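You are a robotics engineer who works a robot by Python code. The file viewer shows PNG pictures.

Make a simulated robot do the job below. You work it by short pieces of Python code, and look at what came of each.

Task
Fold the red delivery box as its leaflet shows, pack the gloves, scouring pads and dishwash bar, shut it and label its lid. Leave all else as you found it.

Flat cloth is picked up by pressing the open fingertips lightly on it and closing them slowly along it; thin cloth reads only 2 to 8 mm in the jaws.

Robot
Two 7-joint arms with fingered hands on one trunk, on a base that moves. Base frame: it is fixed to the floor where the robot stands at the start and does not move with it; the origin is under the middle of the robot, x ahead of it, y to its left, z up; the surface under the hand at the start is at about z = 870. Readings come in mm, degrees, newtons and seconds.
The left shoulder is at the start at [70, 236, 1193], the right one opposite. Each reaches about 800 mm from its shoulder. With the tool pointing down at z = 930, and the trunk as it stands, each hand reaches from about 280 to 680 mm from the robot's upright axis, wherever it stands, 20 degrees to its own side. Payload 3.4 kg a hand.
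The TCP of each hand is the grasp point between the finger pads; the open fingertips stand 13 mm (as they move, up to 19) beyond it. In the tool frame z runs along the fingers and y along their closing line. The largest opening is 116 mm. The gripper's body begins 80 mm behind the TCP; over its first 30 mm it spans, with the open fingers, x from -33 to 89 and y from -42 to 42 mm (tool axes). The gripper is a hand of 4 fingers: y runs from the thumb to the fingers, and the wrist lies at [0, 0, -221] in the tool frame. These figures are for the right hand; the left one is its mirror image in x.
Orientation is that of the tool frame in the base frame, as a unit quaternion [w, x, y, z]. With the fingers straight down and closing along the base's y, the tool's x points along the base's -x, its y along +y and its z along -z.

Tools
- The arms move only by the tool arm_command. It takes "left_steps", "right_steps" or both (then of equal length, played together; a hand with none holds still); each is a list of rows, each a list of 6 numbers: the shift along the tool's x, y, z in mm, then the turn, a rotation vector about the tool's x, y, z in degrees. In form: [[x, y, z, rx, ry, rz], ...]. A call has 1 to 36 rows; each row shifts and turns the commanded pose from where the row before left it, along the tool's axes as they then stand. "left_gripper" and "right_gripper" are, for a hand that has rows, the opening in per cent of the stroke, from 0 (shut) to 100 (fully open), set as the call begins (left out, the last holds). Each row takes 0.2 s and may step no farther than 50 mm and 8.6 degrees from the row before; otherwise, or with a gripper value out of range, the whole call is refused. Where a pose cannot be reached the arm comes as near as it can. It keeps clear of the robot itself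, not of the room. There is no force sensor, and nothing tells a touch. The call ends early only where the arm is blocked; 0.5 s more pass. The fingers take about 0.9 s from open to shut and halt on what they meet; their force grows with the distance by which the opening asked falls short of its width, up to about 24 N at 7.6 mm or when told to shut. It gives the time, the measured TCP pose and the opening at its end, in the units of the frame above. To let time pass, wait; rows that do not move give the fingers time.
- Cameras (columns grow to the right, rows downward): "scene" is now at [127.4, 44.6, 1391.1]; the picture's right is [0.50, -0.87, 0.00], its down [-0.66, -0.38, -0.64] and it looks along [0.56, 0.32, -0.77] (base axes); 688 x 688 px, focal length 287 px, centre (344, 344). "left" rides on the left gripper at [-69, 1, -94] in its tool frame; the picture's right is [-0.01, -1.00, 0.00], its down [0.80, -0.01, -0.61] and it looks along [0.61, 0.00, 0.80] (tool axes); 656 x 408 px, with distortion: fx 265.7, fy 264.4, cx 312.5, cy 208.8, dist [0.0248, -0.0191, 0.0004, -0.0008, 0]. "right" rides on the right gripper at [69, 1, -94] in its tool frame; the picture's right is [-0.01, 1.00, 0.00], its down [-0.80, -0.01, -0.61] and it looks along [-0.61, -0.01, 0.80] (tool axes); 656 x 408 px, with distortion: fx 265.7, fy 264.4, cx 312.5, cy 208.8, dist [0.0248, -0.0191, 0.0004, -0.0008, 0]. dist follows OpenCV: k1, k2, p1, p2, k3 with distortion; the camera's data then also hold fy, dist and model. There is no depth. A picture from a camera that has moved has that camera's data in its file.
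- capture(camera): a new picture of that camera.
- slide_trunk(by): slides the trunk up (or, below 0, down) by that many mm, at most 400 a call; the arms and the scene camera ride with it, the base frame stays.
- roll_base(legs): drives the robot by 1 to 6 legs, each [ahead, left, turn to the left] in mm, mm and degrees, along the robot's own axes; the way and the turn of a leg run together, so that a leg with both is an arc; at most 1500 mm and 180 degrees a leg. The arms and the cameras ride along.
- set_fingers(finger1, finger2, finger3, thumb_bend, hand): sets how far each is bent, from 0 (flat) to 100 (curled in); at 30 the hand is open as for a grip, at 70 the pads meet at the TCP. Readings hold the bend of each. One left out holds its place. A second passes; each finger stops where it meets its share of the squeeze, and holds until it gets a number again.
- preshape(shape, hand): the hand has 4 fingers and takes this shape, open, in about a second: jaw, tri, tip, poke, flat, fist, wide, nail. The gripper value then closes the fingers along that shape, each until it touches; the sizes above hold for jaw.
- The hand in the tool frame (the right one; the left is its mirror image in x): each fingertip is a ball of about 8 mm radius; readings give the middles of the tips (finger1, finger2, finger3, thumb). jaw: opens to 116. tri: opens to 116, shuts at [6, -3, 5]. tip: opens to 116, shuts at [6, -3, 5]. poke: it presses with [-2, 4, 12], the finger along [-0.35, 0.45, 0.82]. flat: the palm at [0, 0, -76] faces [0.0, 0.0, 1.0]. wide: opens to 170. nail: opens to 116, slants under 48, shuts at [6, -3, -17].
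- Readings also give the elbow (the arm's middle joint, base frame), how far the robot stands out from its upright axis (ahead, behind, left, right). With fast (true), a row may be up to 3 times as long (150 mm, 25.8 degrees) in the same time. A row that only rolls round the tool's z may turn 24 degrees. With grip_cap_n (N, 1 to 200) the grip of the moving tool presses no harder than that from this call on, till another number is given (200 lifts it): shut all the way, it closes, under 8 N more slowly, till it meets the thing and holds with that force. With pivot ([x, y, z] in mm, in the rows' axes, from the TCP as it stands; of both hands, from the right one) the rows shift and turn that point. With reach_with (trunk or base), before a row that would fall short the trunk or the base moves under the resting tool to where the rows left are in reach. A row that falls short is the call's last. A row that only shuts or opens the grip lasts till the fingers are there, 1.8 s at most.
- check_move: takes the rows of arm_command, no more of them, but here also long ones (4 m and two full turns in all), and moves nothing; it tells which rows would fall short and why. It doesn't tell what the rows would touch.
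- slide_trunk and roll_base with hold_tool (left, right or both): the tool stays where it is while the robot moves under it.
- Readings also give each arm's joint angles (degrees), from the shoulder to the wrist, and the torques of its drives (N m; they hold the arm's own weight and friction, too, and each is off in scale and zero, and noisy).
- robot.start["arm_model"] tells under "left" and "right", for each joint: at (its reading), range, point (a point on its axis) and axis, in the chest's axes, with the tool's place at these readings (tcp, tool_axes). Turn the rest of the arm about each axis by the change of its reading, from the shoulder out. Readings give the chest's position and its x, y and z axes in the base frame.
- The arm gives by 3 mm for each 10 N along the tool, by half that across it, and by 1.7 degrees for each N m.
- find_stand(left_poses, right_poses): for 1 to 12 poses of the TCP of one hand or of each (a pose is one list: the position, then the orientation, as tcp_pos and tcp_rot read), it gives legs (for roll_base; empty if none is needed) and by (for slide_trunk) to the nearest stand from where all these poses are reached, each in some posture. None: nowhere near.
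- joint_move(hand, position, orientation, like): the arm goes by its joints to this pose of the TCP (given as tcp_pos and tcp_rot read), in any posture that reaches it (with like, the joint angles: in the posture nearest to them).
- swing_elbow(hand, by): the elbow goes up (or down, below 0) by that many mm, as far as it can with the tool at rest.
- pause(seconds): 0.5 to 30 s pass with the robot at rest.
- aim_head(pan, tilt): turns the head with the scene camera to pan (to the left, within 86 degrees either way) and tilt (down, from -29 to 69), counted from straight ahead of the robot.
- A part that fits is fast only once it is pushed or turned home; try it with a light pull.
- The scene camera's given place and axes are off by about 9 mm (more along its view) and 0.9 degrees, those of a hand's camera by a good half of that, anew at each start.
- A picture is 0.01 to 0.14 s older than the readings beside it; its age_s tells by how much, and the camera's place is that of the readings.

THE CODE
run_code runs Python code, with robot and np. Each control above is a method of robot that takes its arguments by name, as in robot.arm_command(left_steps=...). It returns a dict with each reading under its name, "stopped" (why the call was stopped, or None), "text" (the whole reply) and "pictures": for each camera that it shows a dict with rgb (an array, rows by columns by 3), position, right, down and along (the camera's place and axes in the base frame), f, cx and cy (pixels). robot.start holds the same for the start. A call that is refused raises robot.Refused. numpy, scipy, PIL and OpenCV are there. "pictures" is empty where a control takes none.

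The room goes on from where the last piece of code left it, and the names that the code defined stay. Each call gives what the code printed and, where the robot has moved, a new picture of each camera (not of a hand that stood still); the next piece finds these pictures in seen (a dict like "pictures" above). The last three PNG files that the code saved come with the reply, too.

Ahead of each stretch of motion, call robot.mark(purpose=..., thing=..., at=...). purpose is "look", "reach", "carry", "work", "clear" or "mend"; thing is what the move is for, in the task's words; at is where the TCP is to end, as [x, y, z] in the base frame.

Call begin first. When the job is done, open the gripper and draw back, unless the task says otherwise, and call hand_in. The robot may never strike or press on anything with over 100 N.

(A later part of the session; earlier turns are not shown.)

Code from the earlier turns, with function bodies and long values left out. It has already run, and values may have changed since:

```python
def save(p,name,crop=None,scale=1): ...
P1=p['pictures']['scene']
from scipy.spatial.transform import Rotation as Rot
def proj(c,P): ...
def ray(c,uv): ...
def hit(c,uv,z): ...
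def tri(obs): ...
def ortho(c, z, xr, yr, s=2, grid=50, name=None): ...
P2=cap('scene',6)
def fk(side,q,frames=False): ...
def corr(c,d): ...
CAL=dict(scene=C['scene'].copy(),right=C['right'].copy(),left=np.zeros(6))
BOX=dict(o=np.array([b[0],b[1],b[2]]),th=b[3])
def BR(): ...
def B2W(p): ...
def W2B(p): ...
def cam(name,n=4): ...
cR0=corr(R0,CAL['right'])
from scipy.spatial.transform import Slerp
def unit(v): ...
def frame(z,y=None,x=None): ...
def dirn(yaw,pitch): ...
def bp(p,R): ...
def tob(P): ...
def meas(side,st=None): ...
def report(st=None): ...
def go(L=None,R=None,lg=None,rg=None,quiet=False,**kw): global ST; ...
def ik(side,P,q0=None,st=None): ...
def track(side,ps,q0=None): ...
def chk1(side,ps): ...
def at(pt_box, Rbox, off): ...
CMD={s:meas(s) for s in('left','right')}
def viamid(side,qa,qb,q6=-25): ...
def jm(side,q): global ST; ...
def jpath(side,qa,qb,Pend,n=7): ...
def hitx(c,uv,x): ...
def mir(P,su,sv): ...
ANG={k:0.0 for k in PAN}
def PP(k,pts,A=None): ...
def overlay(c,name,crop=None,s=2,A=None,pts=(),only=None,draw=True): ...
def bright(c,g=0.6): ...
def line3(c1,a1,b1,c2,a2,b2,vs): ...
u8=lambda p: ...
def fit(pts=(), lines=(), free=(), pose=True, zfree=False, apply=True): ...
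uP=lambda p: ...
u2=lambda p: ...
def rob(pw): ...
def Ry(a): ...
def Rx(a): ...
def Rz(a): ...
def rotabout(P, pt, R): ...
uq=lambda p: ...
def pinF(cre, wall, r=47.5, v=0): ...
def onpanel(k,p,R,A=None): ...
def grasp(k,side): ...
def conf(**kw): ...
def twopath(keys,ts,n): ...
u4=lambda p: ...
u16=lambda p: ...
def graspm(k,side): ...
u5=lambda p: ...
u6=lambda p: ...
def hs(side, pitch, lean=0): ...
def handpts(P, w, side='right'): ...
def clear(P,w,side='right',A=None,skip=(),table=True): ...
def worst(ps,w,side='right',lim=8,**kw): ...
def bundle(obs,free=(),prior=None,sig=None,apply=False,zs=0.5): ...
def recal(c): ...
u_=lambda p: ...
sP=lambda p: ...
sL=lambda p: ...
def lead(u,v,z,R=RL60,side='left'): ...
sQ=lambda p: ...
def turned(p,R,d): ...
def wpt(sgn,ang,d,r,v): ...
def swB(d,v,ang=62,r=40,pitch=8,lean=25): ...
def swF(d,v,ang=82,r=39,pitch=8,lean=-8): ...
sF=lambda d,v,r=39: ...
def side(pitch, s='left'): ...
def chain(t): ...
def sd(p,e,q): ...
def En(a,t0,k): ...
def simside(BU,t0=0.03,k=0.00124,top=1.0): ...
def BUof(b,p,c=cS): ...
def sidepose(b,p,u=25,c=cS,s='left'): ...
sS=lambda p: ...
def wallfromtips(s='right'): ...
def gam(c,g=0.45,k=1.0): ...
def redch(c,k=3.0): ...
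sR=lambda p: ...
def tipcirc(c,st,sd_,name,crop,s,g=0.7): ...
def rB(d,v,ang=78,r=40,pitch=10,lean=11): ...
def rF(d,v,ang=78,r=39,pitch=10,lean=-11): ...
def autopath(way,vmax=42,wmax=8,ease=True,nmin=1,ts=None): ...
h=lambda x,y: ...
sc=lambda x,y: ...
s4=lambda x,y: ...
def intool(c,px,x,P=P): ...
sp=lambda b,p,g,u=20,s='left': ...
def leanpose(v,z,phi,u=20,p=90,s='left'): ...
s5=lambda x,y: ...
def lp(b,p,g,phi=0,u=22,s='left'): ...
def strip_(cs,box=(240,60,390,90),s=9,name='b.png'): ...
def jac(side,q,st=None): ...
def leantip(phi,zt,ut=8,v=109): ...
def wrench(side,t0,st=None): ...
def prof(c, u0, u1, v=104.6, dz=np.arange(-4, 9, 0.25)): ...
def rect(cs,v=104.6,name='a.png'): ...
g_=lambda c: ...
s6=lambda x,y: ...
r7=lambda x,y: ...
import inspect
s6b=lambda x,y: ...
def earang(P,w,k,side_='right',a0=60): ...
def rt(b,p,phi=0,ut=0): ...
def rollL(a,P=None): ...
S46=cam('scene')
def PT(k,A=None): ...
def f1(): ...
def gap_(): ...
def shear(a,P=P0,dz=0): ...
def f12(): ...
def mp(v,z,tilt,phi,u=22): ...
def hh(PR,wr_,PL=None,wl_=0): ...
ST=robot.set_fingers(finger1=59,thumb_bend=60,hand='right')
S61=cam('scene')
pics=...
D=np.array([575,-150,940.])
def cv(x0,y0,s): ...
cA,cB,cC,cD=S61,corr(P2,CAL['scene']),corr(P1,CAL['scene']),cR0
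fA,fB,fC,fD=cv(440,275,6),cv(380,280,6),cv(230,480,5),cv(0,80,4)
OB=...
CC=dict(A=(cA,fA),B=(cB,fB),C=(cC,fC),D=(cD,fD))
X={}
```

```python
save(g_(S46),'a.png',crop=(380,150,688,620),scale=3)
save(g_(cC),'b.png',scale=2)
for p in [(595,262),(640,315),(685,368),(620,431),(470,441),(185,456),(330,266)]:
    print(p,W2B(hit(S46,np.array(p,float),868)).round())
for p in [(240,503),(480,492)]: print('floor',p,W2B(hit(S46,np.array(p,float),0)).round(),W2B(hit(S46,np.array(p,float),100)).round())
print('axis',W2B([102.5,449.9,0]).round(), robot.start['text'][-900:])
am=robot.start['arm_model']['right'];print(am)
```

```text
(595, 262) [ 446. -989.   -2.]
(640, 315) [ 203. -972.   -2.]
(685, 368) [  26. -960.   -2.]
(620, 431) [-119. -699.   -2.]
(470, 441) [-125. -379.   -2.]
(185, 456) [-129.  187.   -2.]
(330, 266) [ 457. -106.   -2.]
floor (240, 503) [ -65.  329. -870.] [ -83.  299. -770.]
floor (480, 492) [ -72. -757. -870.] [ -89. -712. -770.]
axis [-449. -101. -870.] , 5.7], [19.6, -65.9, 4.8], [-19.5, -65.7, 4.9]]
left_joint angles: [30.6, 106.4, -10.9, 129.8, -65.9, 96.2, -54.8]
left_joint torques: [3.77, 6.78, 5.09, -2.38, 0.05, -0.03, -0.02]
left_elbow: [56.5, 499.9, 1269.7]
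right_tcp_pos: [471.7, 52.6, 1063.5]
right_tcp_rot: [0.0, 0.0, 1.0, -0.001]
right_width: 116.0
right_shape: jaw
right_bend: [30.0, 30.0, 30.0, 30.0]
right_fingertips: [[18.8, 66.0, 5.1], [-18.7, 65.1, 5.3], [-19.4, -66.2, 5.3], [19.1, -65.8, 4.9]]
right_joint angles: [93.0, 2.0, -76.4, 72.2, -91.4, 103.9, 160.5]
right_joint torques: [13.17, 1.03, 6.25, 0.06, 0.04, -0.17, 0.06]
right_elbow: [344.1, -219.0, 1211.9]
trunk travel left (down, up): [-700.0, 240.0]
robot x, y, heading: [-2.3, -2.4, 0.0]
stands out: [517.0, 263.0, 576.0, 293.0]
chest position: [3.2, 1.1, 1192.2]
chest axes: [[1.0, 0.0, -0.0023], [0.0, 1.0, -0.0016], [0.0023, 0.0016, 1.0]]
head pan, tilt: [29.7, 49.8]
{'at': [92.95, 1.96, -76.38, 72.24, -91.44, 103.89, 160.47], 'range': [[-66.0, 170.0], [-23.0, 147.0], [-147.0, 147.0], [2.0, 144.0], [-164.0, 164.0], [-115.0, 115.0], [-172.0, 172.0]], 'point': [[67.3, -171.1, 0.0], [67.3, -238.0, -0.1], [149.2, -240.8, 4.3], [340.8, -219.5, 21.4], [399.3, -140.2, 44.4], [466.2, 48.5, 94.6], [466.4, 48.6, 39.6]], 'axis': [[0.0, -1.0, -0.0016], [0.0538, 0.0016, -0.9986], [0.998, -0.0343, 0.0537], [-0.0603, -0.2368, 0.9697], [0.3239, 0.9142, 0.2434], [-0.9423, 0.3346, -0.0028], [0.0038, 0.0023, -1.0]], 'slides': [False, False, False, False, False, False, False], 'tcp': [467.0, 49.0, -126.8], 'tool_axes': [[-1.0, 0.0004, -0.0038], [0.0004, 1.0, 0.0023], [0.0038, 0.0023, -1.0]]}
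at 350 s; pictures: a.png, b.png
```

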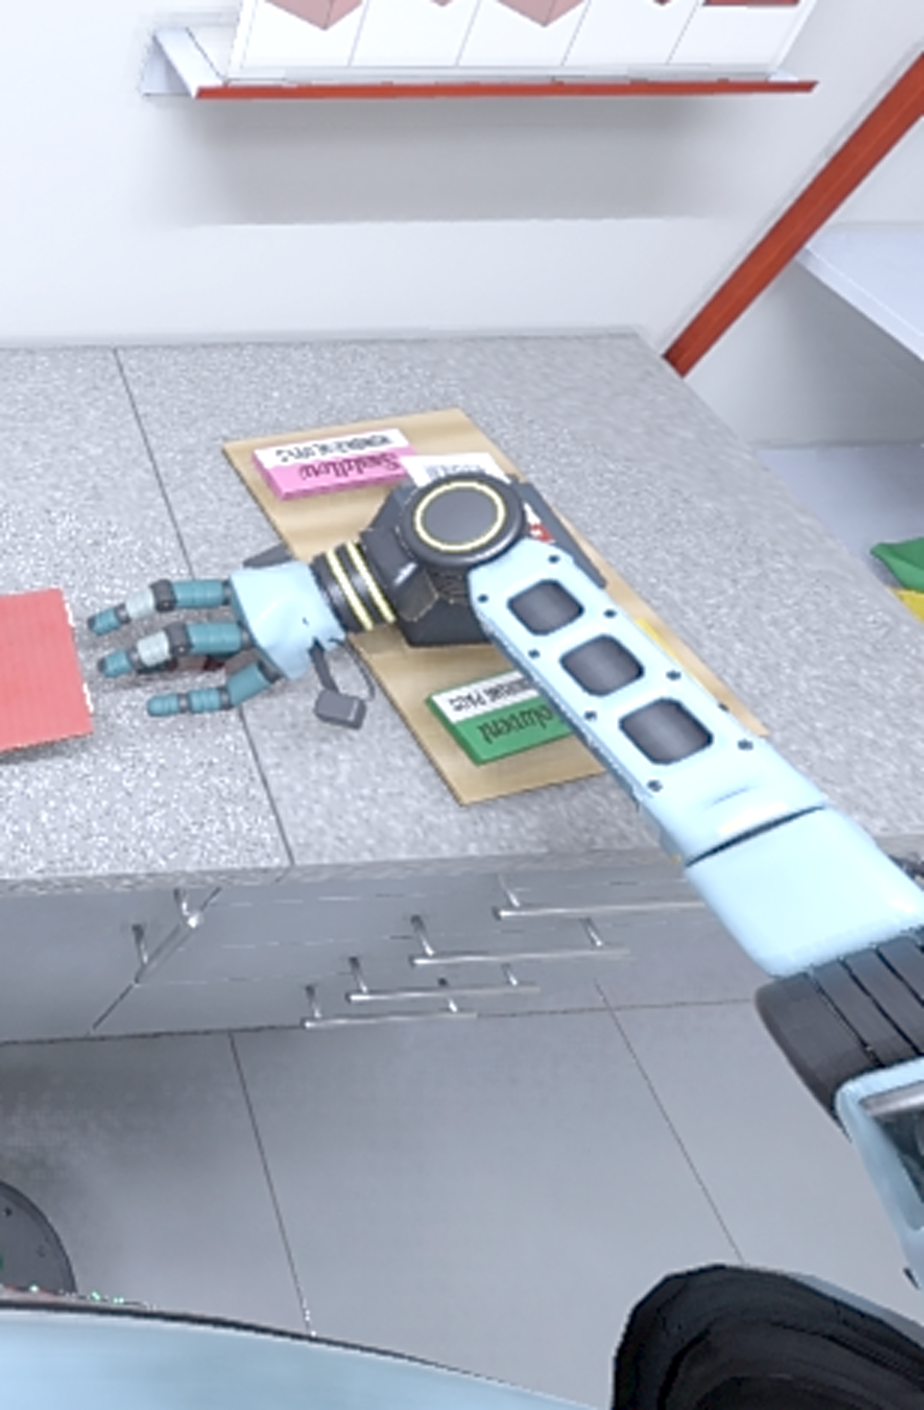

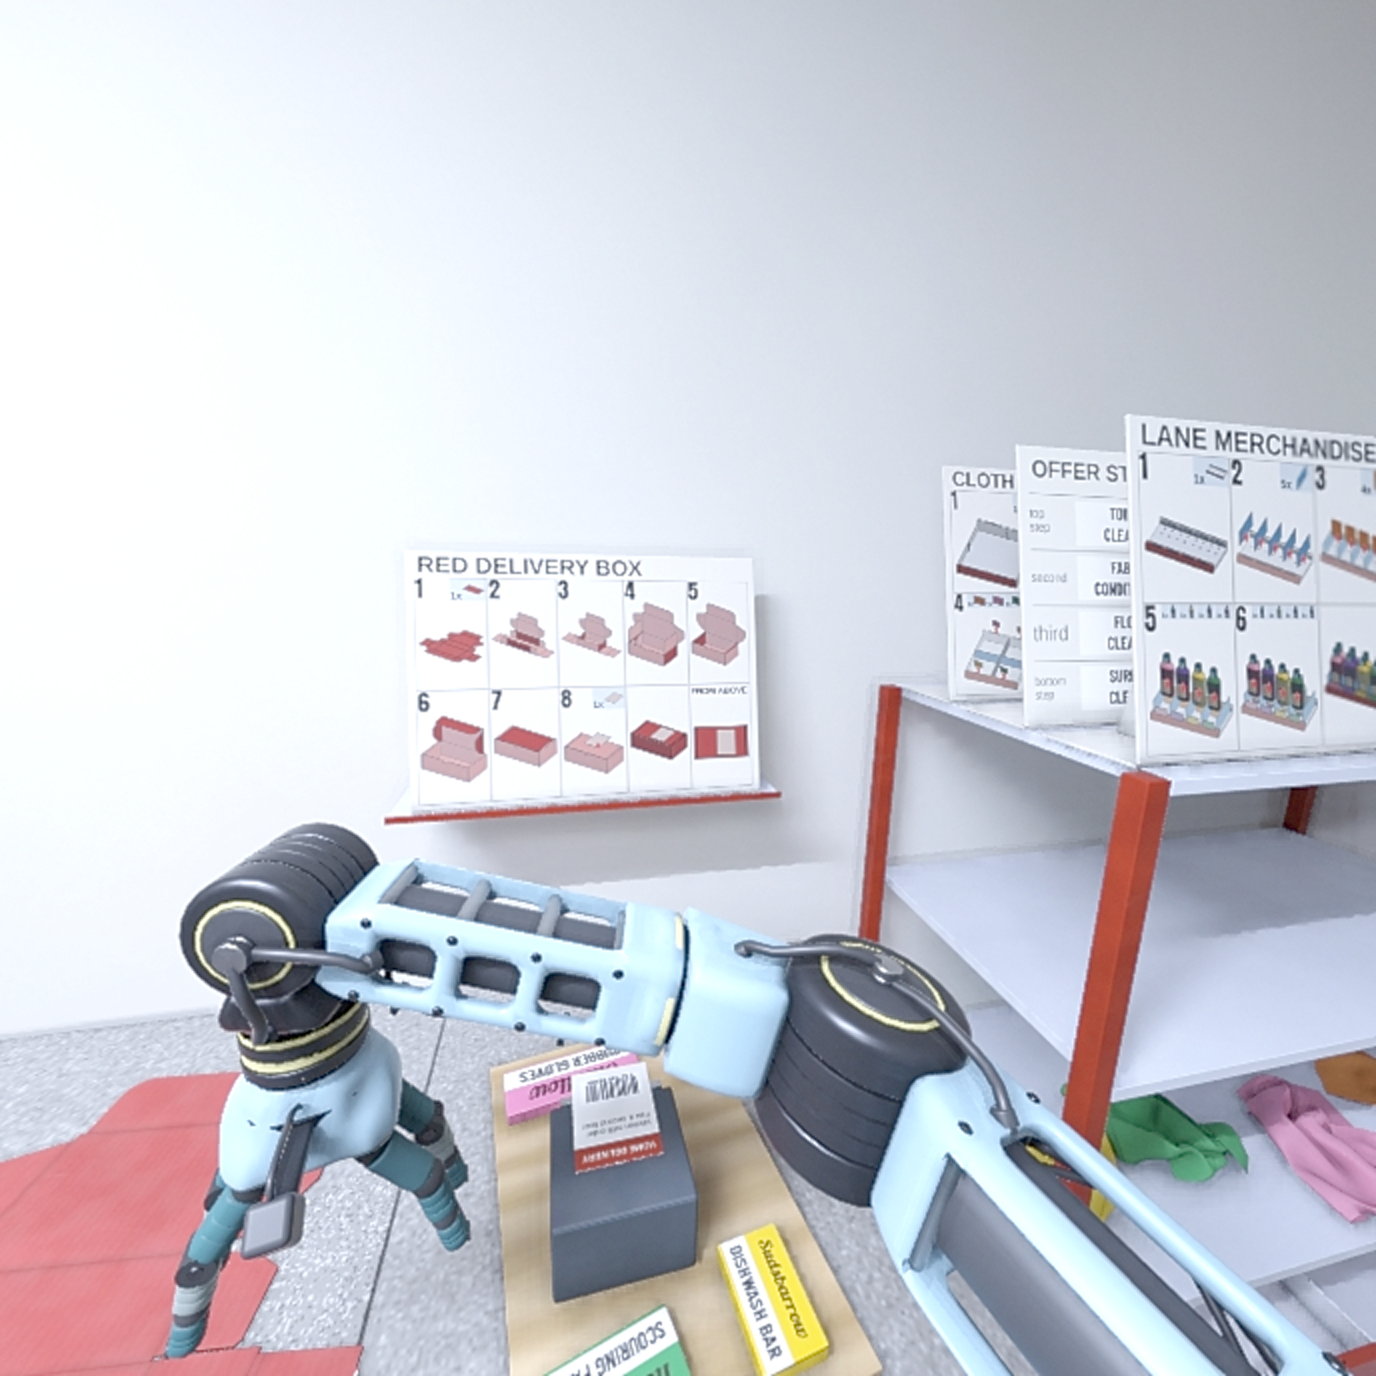

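```python
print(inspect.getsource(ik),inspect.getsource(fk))
# back post: vertical line seen in two views
def az(c,uv): d=ray(c,np.array(uv,float));return np.array(c['position'][:2]),d[:2]/np.linalg.norm(d[:2])
p1,d1=az(cC,(445,346));p2,d2=az(S46,(650,215))
t=np.linalg.solve(np.c_[d1,-d2],p2-p1);bk=p1+t[0]*d1;r_=ray(cC,np.array([445,344.]));zt=cC['position'][2]+t[0]*r_[2]/np.linalg.norm(r_[:2])
print('back post',W2B([*bk,zt]).round(),'front post',W2B(hit(cC,np.array([572,388.]),zt)).round())
```

```text
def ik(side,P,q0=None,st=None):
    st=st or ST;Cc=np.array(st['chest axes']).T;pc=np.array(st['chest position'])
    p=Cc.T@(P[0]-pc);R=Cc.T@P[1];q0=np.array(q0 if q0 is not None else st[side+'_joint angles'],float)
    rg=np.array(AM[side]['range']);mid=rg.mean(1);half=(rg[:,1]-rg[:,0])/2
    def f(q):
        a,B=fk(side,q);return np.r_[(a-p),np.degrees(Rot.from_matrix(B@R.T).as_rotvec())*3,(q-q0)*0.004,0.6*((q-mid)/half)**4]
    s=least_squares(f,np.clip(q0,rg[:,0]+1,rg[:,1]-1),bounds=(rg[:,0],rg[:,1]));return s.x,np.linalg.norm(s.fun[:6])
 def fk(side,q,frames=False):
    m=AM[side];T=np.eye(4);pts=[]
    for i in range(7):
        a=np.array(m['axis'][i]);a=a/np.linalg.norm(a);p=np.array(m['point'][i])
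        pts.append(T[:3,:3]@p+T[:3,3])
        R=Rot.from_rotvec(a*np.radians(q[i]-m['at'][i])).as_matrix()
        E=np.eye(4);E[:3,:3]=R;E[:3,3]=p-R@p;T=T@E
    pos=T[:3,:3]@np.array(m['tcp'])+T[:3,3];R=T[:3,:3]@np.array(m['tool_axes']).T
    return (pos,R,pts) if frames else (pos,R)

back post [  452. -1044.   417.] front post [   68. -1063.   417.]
at 350 s; pictures: none, as the robot has not moved
```

```python
def stand(u,v,hd,zc):
    p=B2W([u,v,0]);R=Rz(hd);return {'chest position':[p[0]+2,p[1]+1,zc],'chest axes':R.T.tolist()}
def wdown(x,y,z,yaw): # R hand straight down, camera toward direction yaw (world deg)
    return (np.array([x,y,z],float),frame([0,0,-1],x=dirn(yaw,0)))
q0=[60,25,-70,70,70,-80,0]
def tst(st,side_,P,q0):
    q,e=ik(side_,P,q0,st);_,_,pts=fk(side_,q,True);Cc=np.array(st['chest axes']).T
    return q.round(0),round(e,1),W2B(Cc@pts[3]+st['chest position']).round()
for (u,v,hd,zc) in [(-410,-410,-1,1193),(-410,-410,-1,1140),(-400,-420,0,1170),(-390,-420,-10,1140),(-405,-440,2,1160)]:
    st=stand(u,v,hd,zc);print('---',u,v,hd,zc)
    print(' gloves',*tst(st,'right',wdown(707,-129,887,90),[90,10,-80,40,80,-80,60]))
    print(' pads',*tst(st,'right',wdown(437,-107,887,94),[60,30,-70,110,80,-80,60]))
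    print(' bar',*tst(st,'right',wdown(445,-236,887,180),[60,30,-70,110,80,-80,-20]))
    lab=bp([193,-620,80],Rz(1)@side(10,'right'))
    print(' label',*tst(st,'right',lab,[60,30,-60,40,110,-80,-80]))
    o=B2W([u,v,0])+Rz(hd+13.4)@(BOX['o']-np.array([102.5,449.9,870.2]))
    print(' box',W2B(o).round(),*tst(st,'right',wdown(o[0],o[1],885,90+hd+3),[70,10,-70,70,80,-80,60]))
```

```text
--- -410 -410 -1 1193
 gloves [ 80.  22. -86.  39.  84. -83.  15.] 0.0 [ -34. -667.  279.]
 pads [ 65.  70. -81. 130.  74. -84.  54.] 0.0 [-155. -859.  276.]
 bar [ 56.  88. -71. 121.  81. -77. -57.] 0.0 [-223. -895.  309.]
 label [  55.   36.  -30.   21.  122. -103. -107.] 0.0 [ -78. -744.  211.]
 box [   7. -215.    0.] [ 78. -11. -92.  61.  79. -85.  70.] 0.0 [ -63. -510.  268.]
--- -410 -410 -1 1140
 gloves [ 86.  25. -89.  43.  88. -87.  17.] 0.0 [ -32. -677.  254.]
 pads [ 75.  72. -81. 132.  83. -89.  55.] 0.0 [-154. -862.  245.]
 bar [ 61.  90. -67. 123.  87. -85. -58.] 0.0 [-231. -898.  266.]
 label [ 50.  43. -28.  40. 127. -98. -94.] 0.0 [-100. -776.  153.]
 box [   7. -215.    0.] [ 86. -10. -92.  63.  87. -87.  71.] 0.0 [ -56. -513.  252.]
--- -400 -420 0 1170
 gloves [ 83.  28. -89.  50.  87. -84.  22.] 0.0 [ -22. -697.  269.]
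 pads [ 69.  72. -81. 134.  77. -87.  58.] 0.0 [-139. -868.  263.]
 bar [ 57.  91. -69. 126.  83. -80. -55.] 0.0 [-218. -906.  297.]
 label [ 42.  43. -24.  45. 127. -96. -96.] 0.0 [-100. -788.  164.]
 box [  14. -218.    0.] [ 82. -11. -92.  62.  83. -86.  70.] 0.0 [ -48. -516.  261.]
--- -390 -420 -10 1140
 gloves [ 86.   2. -85.  21.  84. -88.   9.] 0.0 [ -46. -636.  252.]
 pads [ 83.  56. -90. 127.  84. -88.  57.] 0.0 [-144. -867.  250.]
 bar [ 74.  75. -78. 121.  84. -89. -54.] 0.0 [-221. -912.  247.]
 label [ 58.  30. -35.  35. 124. -98. -95.] 0.0 [ -99. -779.  159.]
 box [  52. -293.    0.] [ 86. -10. -92.  64.  87. -87.  71.] 0.0 [ -57. -577.  252.]
--- -405 -440 2 1160
 gloves [ 84.  29. -89.  50.  87. -85.  24.] 0.0 [ -17. -707.  265.]
 pads [ 72.  70. -82. 134.  79. -88.  61.] 0.0 [-123. -875.  256.]
 bar [ 57.  92. -68. 128.  84. -81. -52.] 0.0 [-208. -920.  289.]
 label [ 38.  45. -20.  52. 127. -92. -92.] 0.0 [-105. -807.  148.]
 box [   1. -224.    0.] [ 83. -11. -92.  63.  84. -86.  71.] 0.0 [ -48. -524.  258.]
at 350 s; pictures: none, as the robot has not moved
```

```python
save(g_(S46),'a.png',crop=(240,430,600,620),scale=4)
Rr=Rz(-13.4);ax=np.array([102.5,449.9,0])
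for z in (120,200,300):
    print(z,[((hit(S46,np.array(p,float),z)-ax)@Rr)[:2].round().tolist() for p in [(340,541),(300,543),(283,555),(275,578),(378,542),(396,555),(404,578)]])
for zc in (1243,1210):
    st=stand(-402,-420,0,zc)
    print(' gloves',*tst(st,'right',wdown(707,-129,887,90),[90,10,-80,40,80,-80,60]))
    print(' label',*tst(st,'right',bp([193,-620,80],Rz(1)@side(10,'right')),[60,30,-60,40,110,-80,-80]))
```

```text
120 [[216.0, 2.0], [209.0, 154.0], [172.0, 214.0], [105.0, 233.0], [213.0, -142.0], [174.0, -207.0], [107.0, -228.0]]
200 [[211.0, 2.0], [204.0, 145.0], [169.0, 201.0], [107.0, 219.0], [208.0, -134.0], [171.0, -194.0], [109.0, -215.0]]
300 [[205.0, 2.0], [198.0, 133.0], [166.0, 185.0], [109.0, 202.0], [202.0, -123.0], [168.0, -179.0], [111.0, -198.0]]
 gloves [ 74.  23. -85.  39.  81. -78.  17.] 0.0 [ -27. -672.  304.]
 label [  54.   32.  -31.   11.  121. -102. -116.] 3.0 [ -62. -734.  253.]
 gloves [ 78.  25. -87.  44.  84. -81.  19.] 0.0 [ -25. -685.  288.]
 label [  47.   38.  -27.   31.  124.  -99. -105.] 0.0 [ -86. -765.  206.]
at 350 s; pictures: a.png
```

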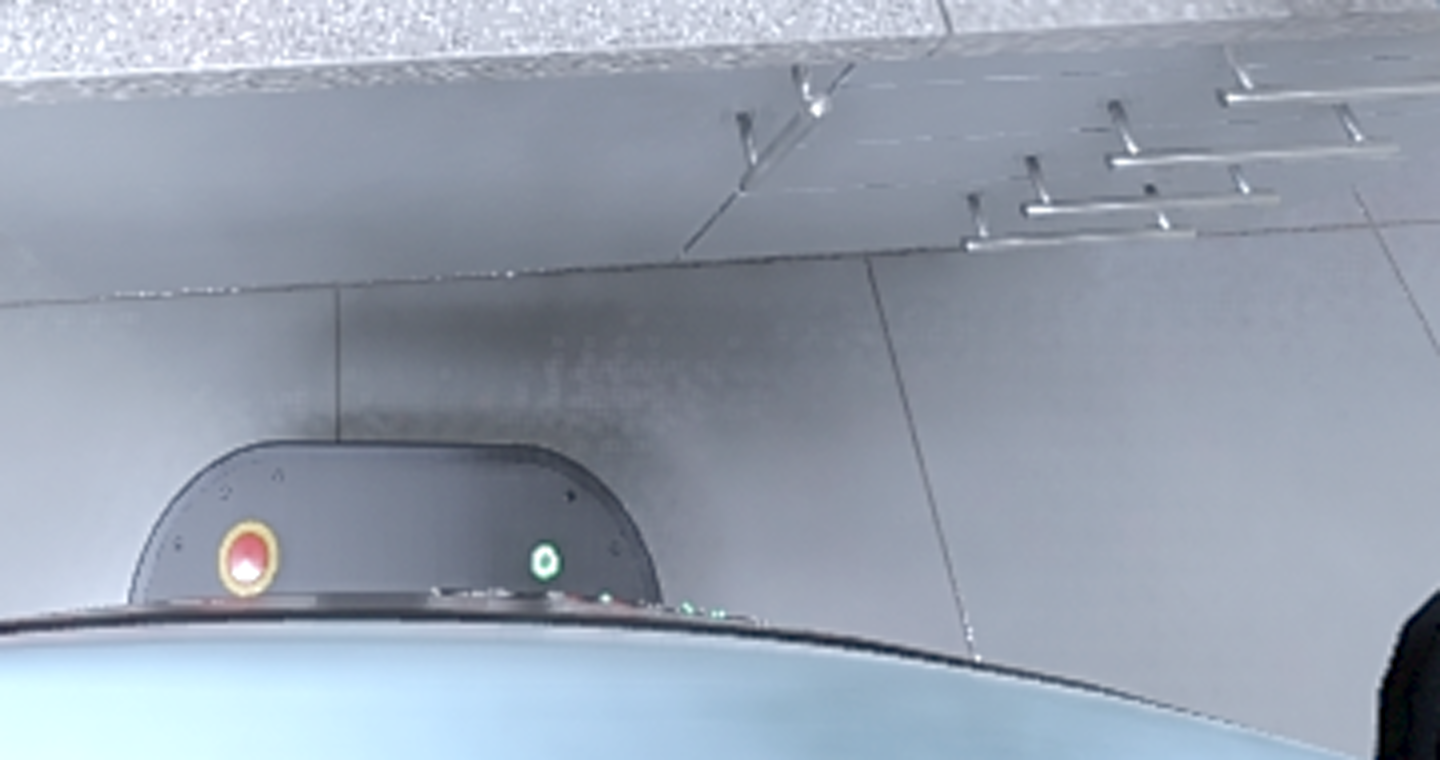

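```python
f4=cv(240,430,4)
def hitu(c,uv,u):
    o=W2B(c['position']);d=ray(c,uv)@BR();return o+d*(u-o[0])/d[0]
for uf in (-90,-105,-115):
    out=[]
    for a,b in [((973,197),(980,243)),((1032,160),(1040,209)),((1115,104),(1130,160)),((1228,48),(1245,96))]:
        p=hitu(S46,f4(*a),uf);q=W2B(hit(S46,f4(*b),p[2]+870.2));out.append((round(p[2]+870),round(q[0]),round(q[1])))
    print(uf,out,'door bottom z',round(hitu(S46,f4(683,252),uf)[2]+870),'seam v',round(hitu(S46,f4(683,252),uf)[1]),round(hitu(S46,f4(850,65),uf)[1]))
```

```text
-90 [(350, -127, -618), (471, -126, -617), (618, -127, -615), (729, -119, -633)] door bottom z 171 seam v -399 -395
-105 [(422, -139, -584), (536, -139, -584), (673, -140, -581), (777, -132, -599)] door bottom z 255 seam v -379 -376
-115 [(471, -148, -562), (579, -147, -561), (709, -148, -559), (808, -141, -575)] door bottom z 312 seam v -367 -364
at 350 s; pictures: none, as the robot has not moved
```

```python
tg=B2W([-398,-420,0]);x,y,hd=ST['robot x, y, heading'];dh=0-hd
leg=(Rz(-(hd+dh/2))@np.array([tg[0]-x,tg[1]-y,0]))[:2]*np.radians(dh/2)/np.sin(np.radians(dh/2))
def ridemove(P,a,b):
    R=Rz(b[2]-a[2]);return (np.array([b[0],b[1],0])+R@(P[0]-np.array([a[0],a[1],0])),R@P[1])
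print(tg,leg,dh)
rb0=list(ST['robot x, y, heading']);mL0=meas('left');mR0=meas('right')
BOXC=dict(o=BOX['o'].copy(),th=BOX['th'])   # counter frame (old box frame)
robot.mark(purpose='carry',thing='red delivery box (slide it along the counter next to the goods)',at=ridemove(CMD['left'],rb0,[tg[0],tg[1],0])[0].round().tolist())
ST=robot.roll_base(legs=[[float(leg[0]),float(leg[1]),float(dh)]])
rb1=list(ST['robot x, y, heading']);print(rb1,ST['stopped'],ST['chest position'])
for s_ in('left','right'): CMD[s_]=ridemove(CMD[s_],rb0,rb1)
o,R=ridemove((BOX['o'],BR()),rb0,rb1);BOX['o']=o;BOX['th']+=rb1[2]-rb0[2];print(BOX)
report()
S62=cam('scene');overlay(S62,'a.png',crop=(180,250,430,440),s=5);save(S62,'b.png',crop=(330,270,560,450),scale=6)
```

```text
[ 95.5 126.6 870.2] [  30.9 -322.6] 13.4
[94.4, 126.2, 0.0] None [96.1, 127.6, 1242.4]
{'o': array([537.7, 250.7, 870.2]), 'th': np.float64(3.0489177782360386)}
t 352.8 stopped None
left tcp(box) [-71.4  45.1  51.5] err(box) [-0.6  0.3 -1. ] rot err [0.2 0.2 0.5] w 0.2 wide [71.0, 70.0, 72.0, 71.0]
   tips tool [[-19.0, 7.1, 4.2], [18.9, 6.5, 3.9], [18.8, -5.4, 3.8], [-18.1, -5.6, 4.3]]
   tips box [[-63.9, 25.8, 50.8], [-65.0, 63.1, 44.6], [-76.9, 62.9, 44.4], [-76.6, 26.4, 50.2]]
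   q [32.1, 54.6, -48.5, 127.6, 62.9, -90.2, 62.9] tau [7.01, 3.74, 5.02, 2.56, 0.11, 0.21, -0.05]
right tcp(box) [  17.  -108.2   75.4] err(box) [-0.   2.6  0.9] rot err [-0.   0.2 -0.1] w 31.7 fingers [59.0, 54.0, 76.0, 60.0]
   tips tool [[19.5, 24.3, 4.5], [-18.9, 31.2, 5.7], [-18.9, 2.2, -1.5], [17.8, -23.3, 5.3]]
   tips box [[8.8, -83.9, 57.1], [33.0, -77.1, 87.0], [27.2, -106.1, 91.4], [10.4, -131.5, 58.0]]
   q [52.1, 18.8, -89.2, 113.2, -0.5, -91.9, -2.7] tau [9.41, -1.32, 5.87, 2.91, -0.62, -0.15, 0.05]
at 353 s; pictures: scene, right, left, a.png, b.png
```

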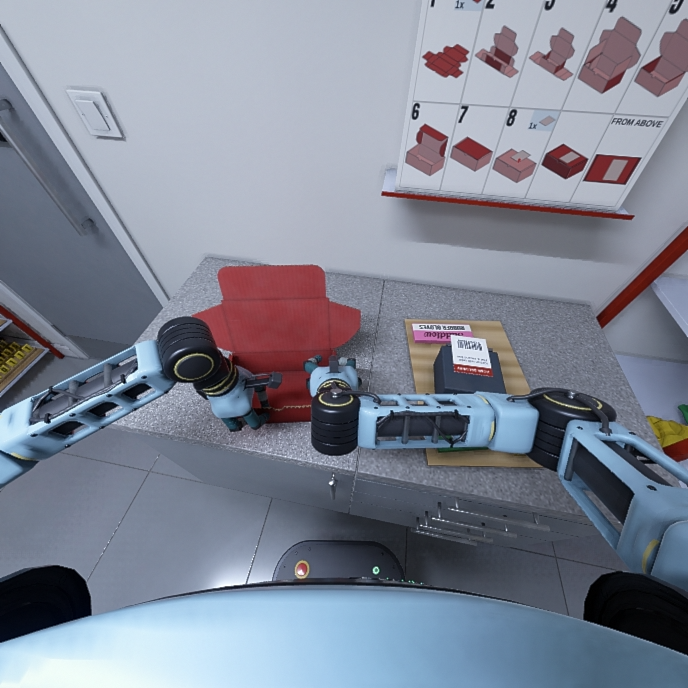

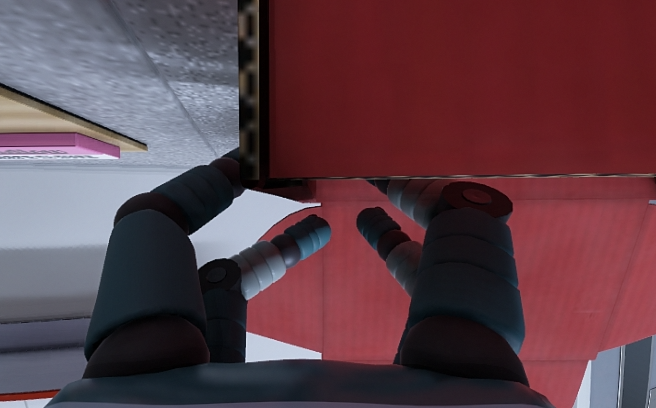

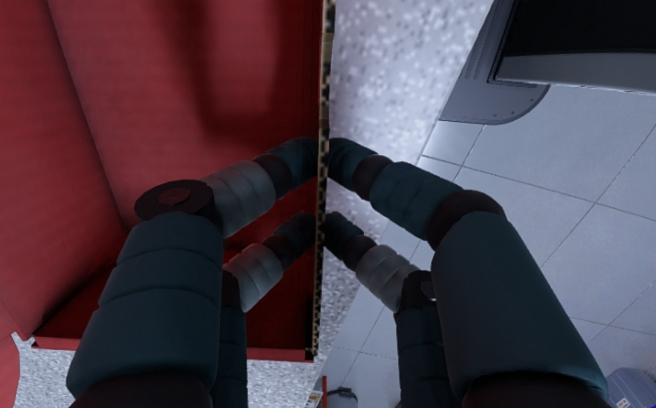

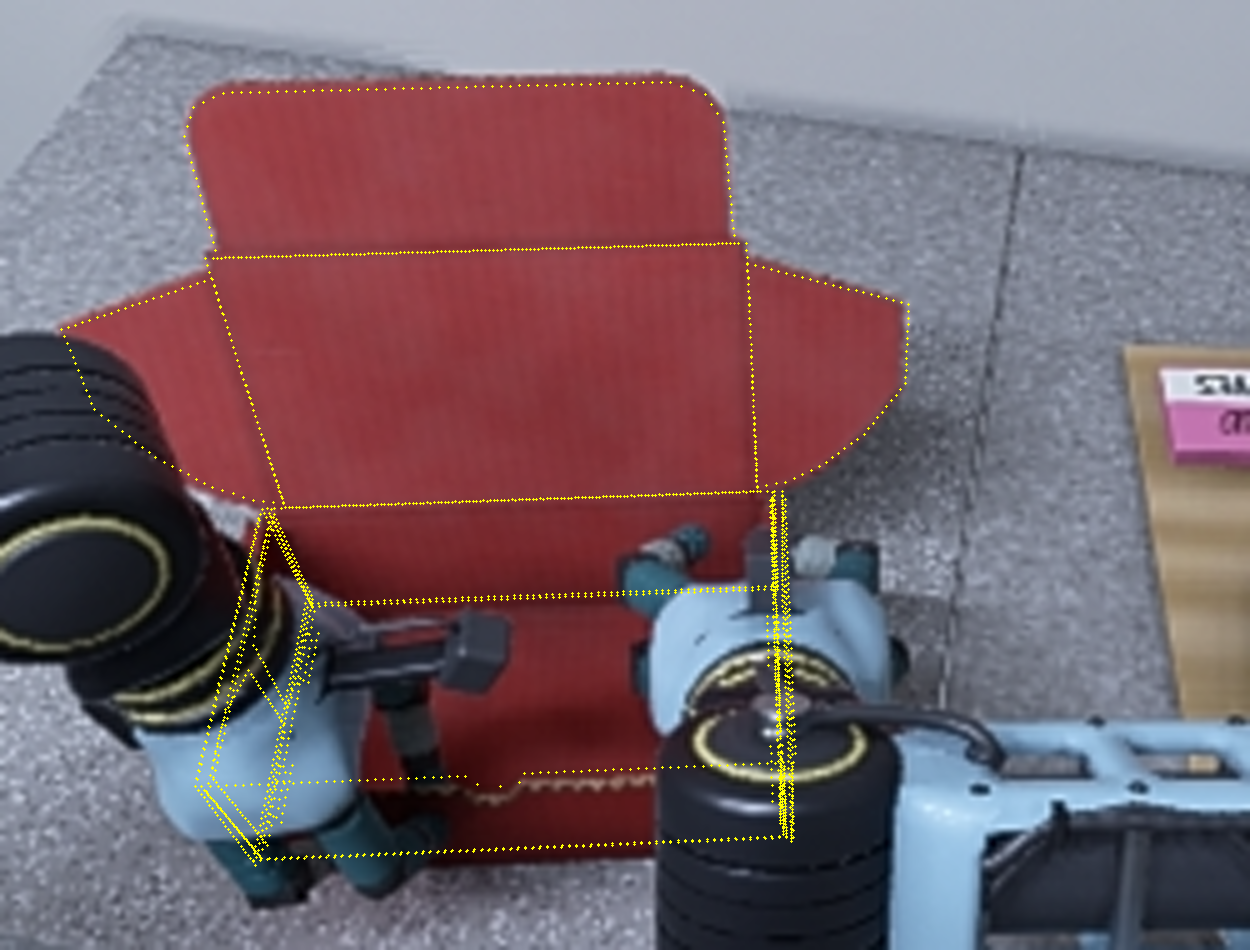

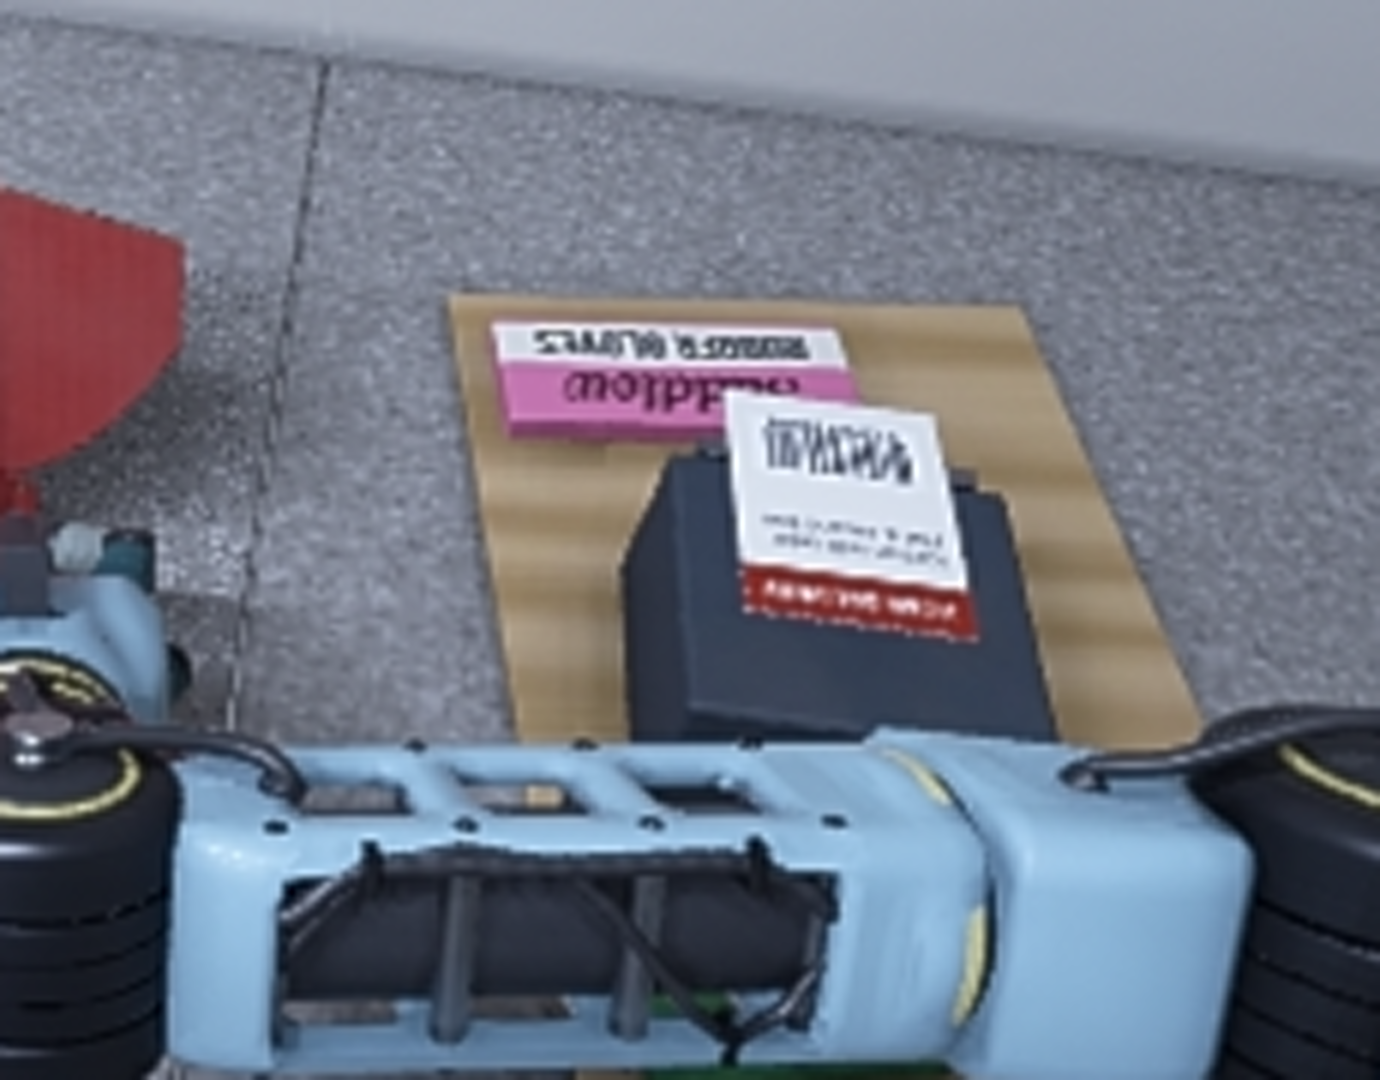

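```python
CC['E']=(S62,cv(330,270,6))
for k,p in dict(gl_fl=(492,321),gl_fr=(838,329),gl_nl=(508,421),gl_bnl=(512,437),lab_fl=(725,390),lab_fr=(934,413),lab_nl=(745,611),lab_nr=(980,640),board_fl=(448,296),board_fr=(1021,306),dis_fl=(668,460),dis_fr=(1005,495),dis_nl=(690,712)).items():
    OB[k]['E']=p;X[k],r=tri([(CC[c][0],CC[c][1](*p)) for c,p in OB[k].items() if c!='D']);print(k,X[k].round(1),np.round(r,1))
# lid-flap frames
def lidF(lam,A=None):   # origin on hinge, s along the lid, n toward its inner side (box frame)
    A=A or ANG;o=PP('back',(137.2,0,-1),A);l=np.radians(lam)
    return o,np.array([-np.cos(l),0,np.sin(l)]),np.array([-np.sin(l),0,-np.cos(l)])
def wingpose(sd,lam,om,lag,diag=35,s0=75,w0=42,back=0):
    sg=1 if sd=='left' else -1;o,s_,n_=lidF(lam);e=np.array([0,sg,0.]);a=np.radians(om);d=np.radians(diag)
    wv=e*np.cos(a)+n_*np.sin(a);nw=n_*np.cos(a)-e*np.sin(a)       # along the wing, and its inner normal
    out=wv*np.cos(d)+s_*np.sin(d);up=s_*np.cos(d)-wv*np.sin(d);g=np.radians(lag)
    z=-(out*np.cos(g)-nw*np.sin(g))
    R=frame(z,x=up if sd=='right' else -up)
    return at(o+s_*s0+e*102.5+wv*w0+out*back,R,[0,0,5])
LW=wingpose('left',103,0,-10,back=55);print(tob(LW)[0],tob(LW)[1].round(2))
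wl=autopath([CMD['left'],bp([-66,62,105],hs('left',76,-2)),bp([10,160,160],hs('left',52,4)),LW])
print(len(wl),chk1('left',wl));worst(wl,44,'left',lim=10)
G0=wdown(716,-100,990,90)
Rm=Slerp([0,1],Rot.from_matrix([CMD['right'][1],G0[1]]))
wr=autopath([CMD['right'],(B2W([8,-116,112]),Rm(0.1).as_matrix()),(B2W([40,-230,150]),Rm(0.55).as_matrix()),G0])
print(len(wr),chk1('right',wr));worst(wr,60,'right',lim=10);print(track('right',wr).round(0)[::4])
```

```text
gl_fl [735.  -53.3 888.3] [0.6 0.2 0.6 0.4]
gl_fr [ 733.9 -204.5  887.4] [0.8 1.  0.8]
gl_nl [679.6 -52.7 888.1] [0.8 1.7 2.9 0.5]
gl_bnl [679.4 -55.1 877.5] [0.5 1.2 1.9 1.3]
lab_fl [ 645.7 -116.7  948.9] [0.2 0.8 0.8 0.6]
lab_fr [ 634.  -190.7  951.1] [1.4 0.6 0.9 1.2]
lab_nl [ 546.7 -101.1  950.3] [1.  0.4 0.8 0.5]
lab_nr [ 535.1 -177.2  950.8] [1.  0.6 0.5 0.8]
board_fl [760.6 -39.2 876.9] [1.6 0.3 1.4 0.4]
board_fr [ 761.7 -299.4  872.9] [1.3 1.2 1.5]
dis_fl [613.6 -89.9 948.5] [1.4 0.8 1.8 0.9]
dis_fr [ 597.7 -207.1  948.8] [1.2 0.4 0.7 0.6]
dis_nl [510.9 -76.8 945.9] [0.3 1.1 0.6 1.4]
[ 90.5 193.9 179.7] [[-0.2  1.   0. ]
 [ 0.6  0.1 -0.8]
 [-0.8 -0.1 -0.6]]
10 every row is in reach
0 [-70.  48.  68.] {}
1 [-68.  57.  96.] {}
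2 [-60.  74. 118.] {}
3 [-44. 101. 134.] {}
4 [-21. 131. 147.] {}
5 [  4. 155. 158.] {}
6 [ 28. 171. 166.] {}
7 [ 55. 184. 174.] {'wingL': 8}
8 [ 78. 191. 178.] {}
9 [ 90. 194. 180.] {}
15 every row is in reach
0 [  13. -112.   88.] {}
1 [   8. -115.  110.] {}
2 [   9. -124.  122.] {}
3 [  12. -139.  131.] {}
4 [  16. -159.  139.] {}
5 [  23. -182.  145.] {}
6 [  30. -205.  148.] {}
7 [  39. -227.  150.] {}
8 [  49. -247.  149.] {}
9 [  64. -267.  147.] {}
10 [  82. -289.  144.] {}
11 [ 104. -310.  138.] {}
12 [ 128. -333.  131.] {}
13 [ 149. -351.  124.] {}
14 [ 159. -360.  120.] {}
[[  48.   18.  -83.  114.   -2.  -95.   -6.    0.]
 [  99.   17. -109.  115.   55.  -87.   42.    0.]
 [ 100.   32. -104.  106.   73.  -83.   42.    0.]
 [  92.   31.  -97.   69.   89.  -84.   31.    0.]]
at 353 s; pictures: scene
```

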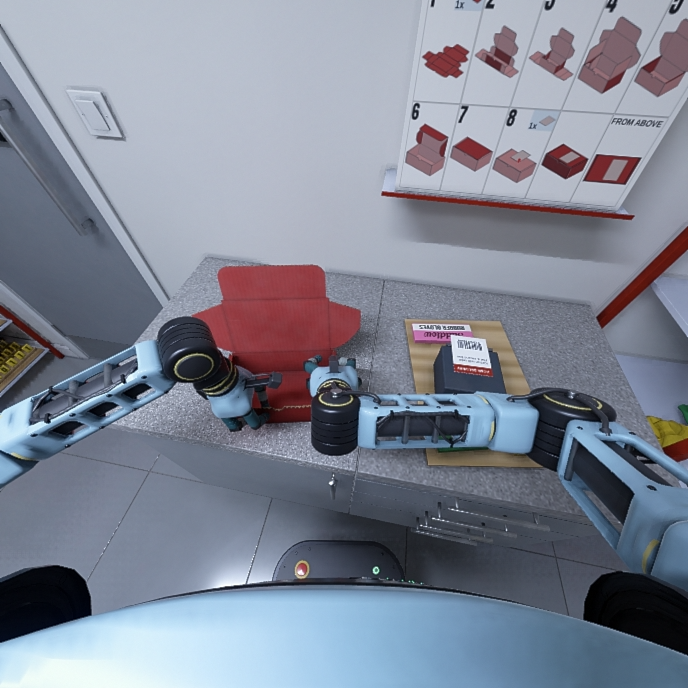

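```python
LW=wingpose('left',103,0,-10,back=62)
wl=autopath([CMD['left'],bp([-66,62,105],hs('left',76,-2)),bp([5,180,168],hs('left',52,4)),LW],nmin=len(wr))
robot.mark(purpose='reach',thing='gloves',at=[707,-100,890])
go(L=[CMD['left']],lg=26,quiet=True)
go(L=wl,R=wr,rg=43)
R63=cam('right');S63=cam('scene');L63=cam('left')
save(R63,'a.png',scale=2);overlay(S63,'b.png',crop=(180,250,430,440),s=5);overlay(L63,'c.png',s=2)
```

```text
t 357.7 stopped None
left tcp(box) [ 89.3 201.2 185. ] err(box) [-2.   1.6  1.4] rot err [0.3 0.1 0.3] w 44.7 wide [55.0, 55.0, 55.0, 54.0]
   tips tool [[-19.3, 29.8, 3.6], [18.5, 29.8, 4.9], [19.2, -30.3, 4.0], [-17.9, -29.9, 3.9]]
   tips box [[122.4, 191.6, 194.5], [115.3, 212.4, 163.7], [56.2, 204.6, 171.2], [63.6, 183.4, 200.7]]
   q [43.5, 56.0, -24.8, 68.4, 112.2, -95.5, 18.8] tau [10.14, 6.1, 5.04, 2.33, 0.66, 0.21, -0.02]
right tcp(box) [ 159.1 -359.3  119.4] err(box) [-0.3  0.4 -0.4] rot err [0.3 0.2 0. ] w 73.2 wide [45.0, 45.0, 45.0, 45.0]
   tips tool [[19.1, 45.1, 5.1], [-18.4, 44.1, 5.6], [-19.1, -44.1, 5.1], [18.2, -44.0, 4.9]]
   tips box [[205.2, -342.6, 114.2], [202.2, -380.0, 113.5], [114.1, -376.0, 114.4], [116.1, -338.7, 114.8]]
   q [71.7, 18.6, -51.8, 47.0, 55.3, -99.7, 19.3] tau [14.78, 1.48, 4.06, 3.12, 0.06, -0.12, 0.11]
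at 358 s; pictures: scene, right, left, a.png, b.png, c.png
```

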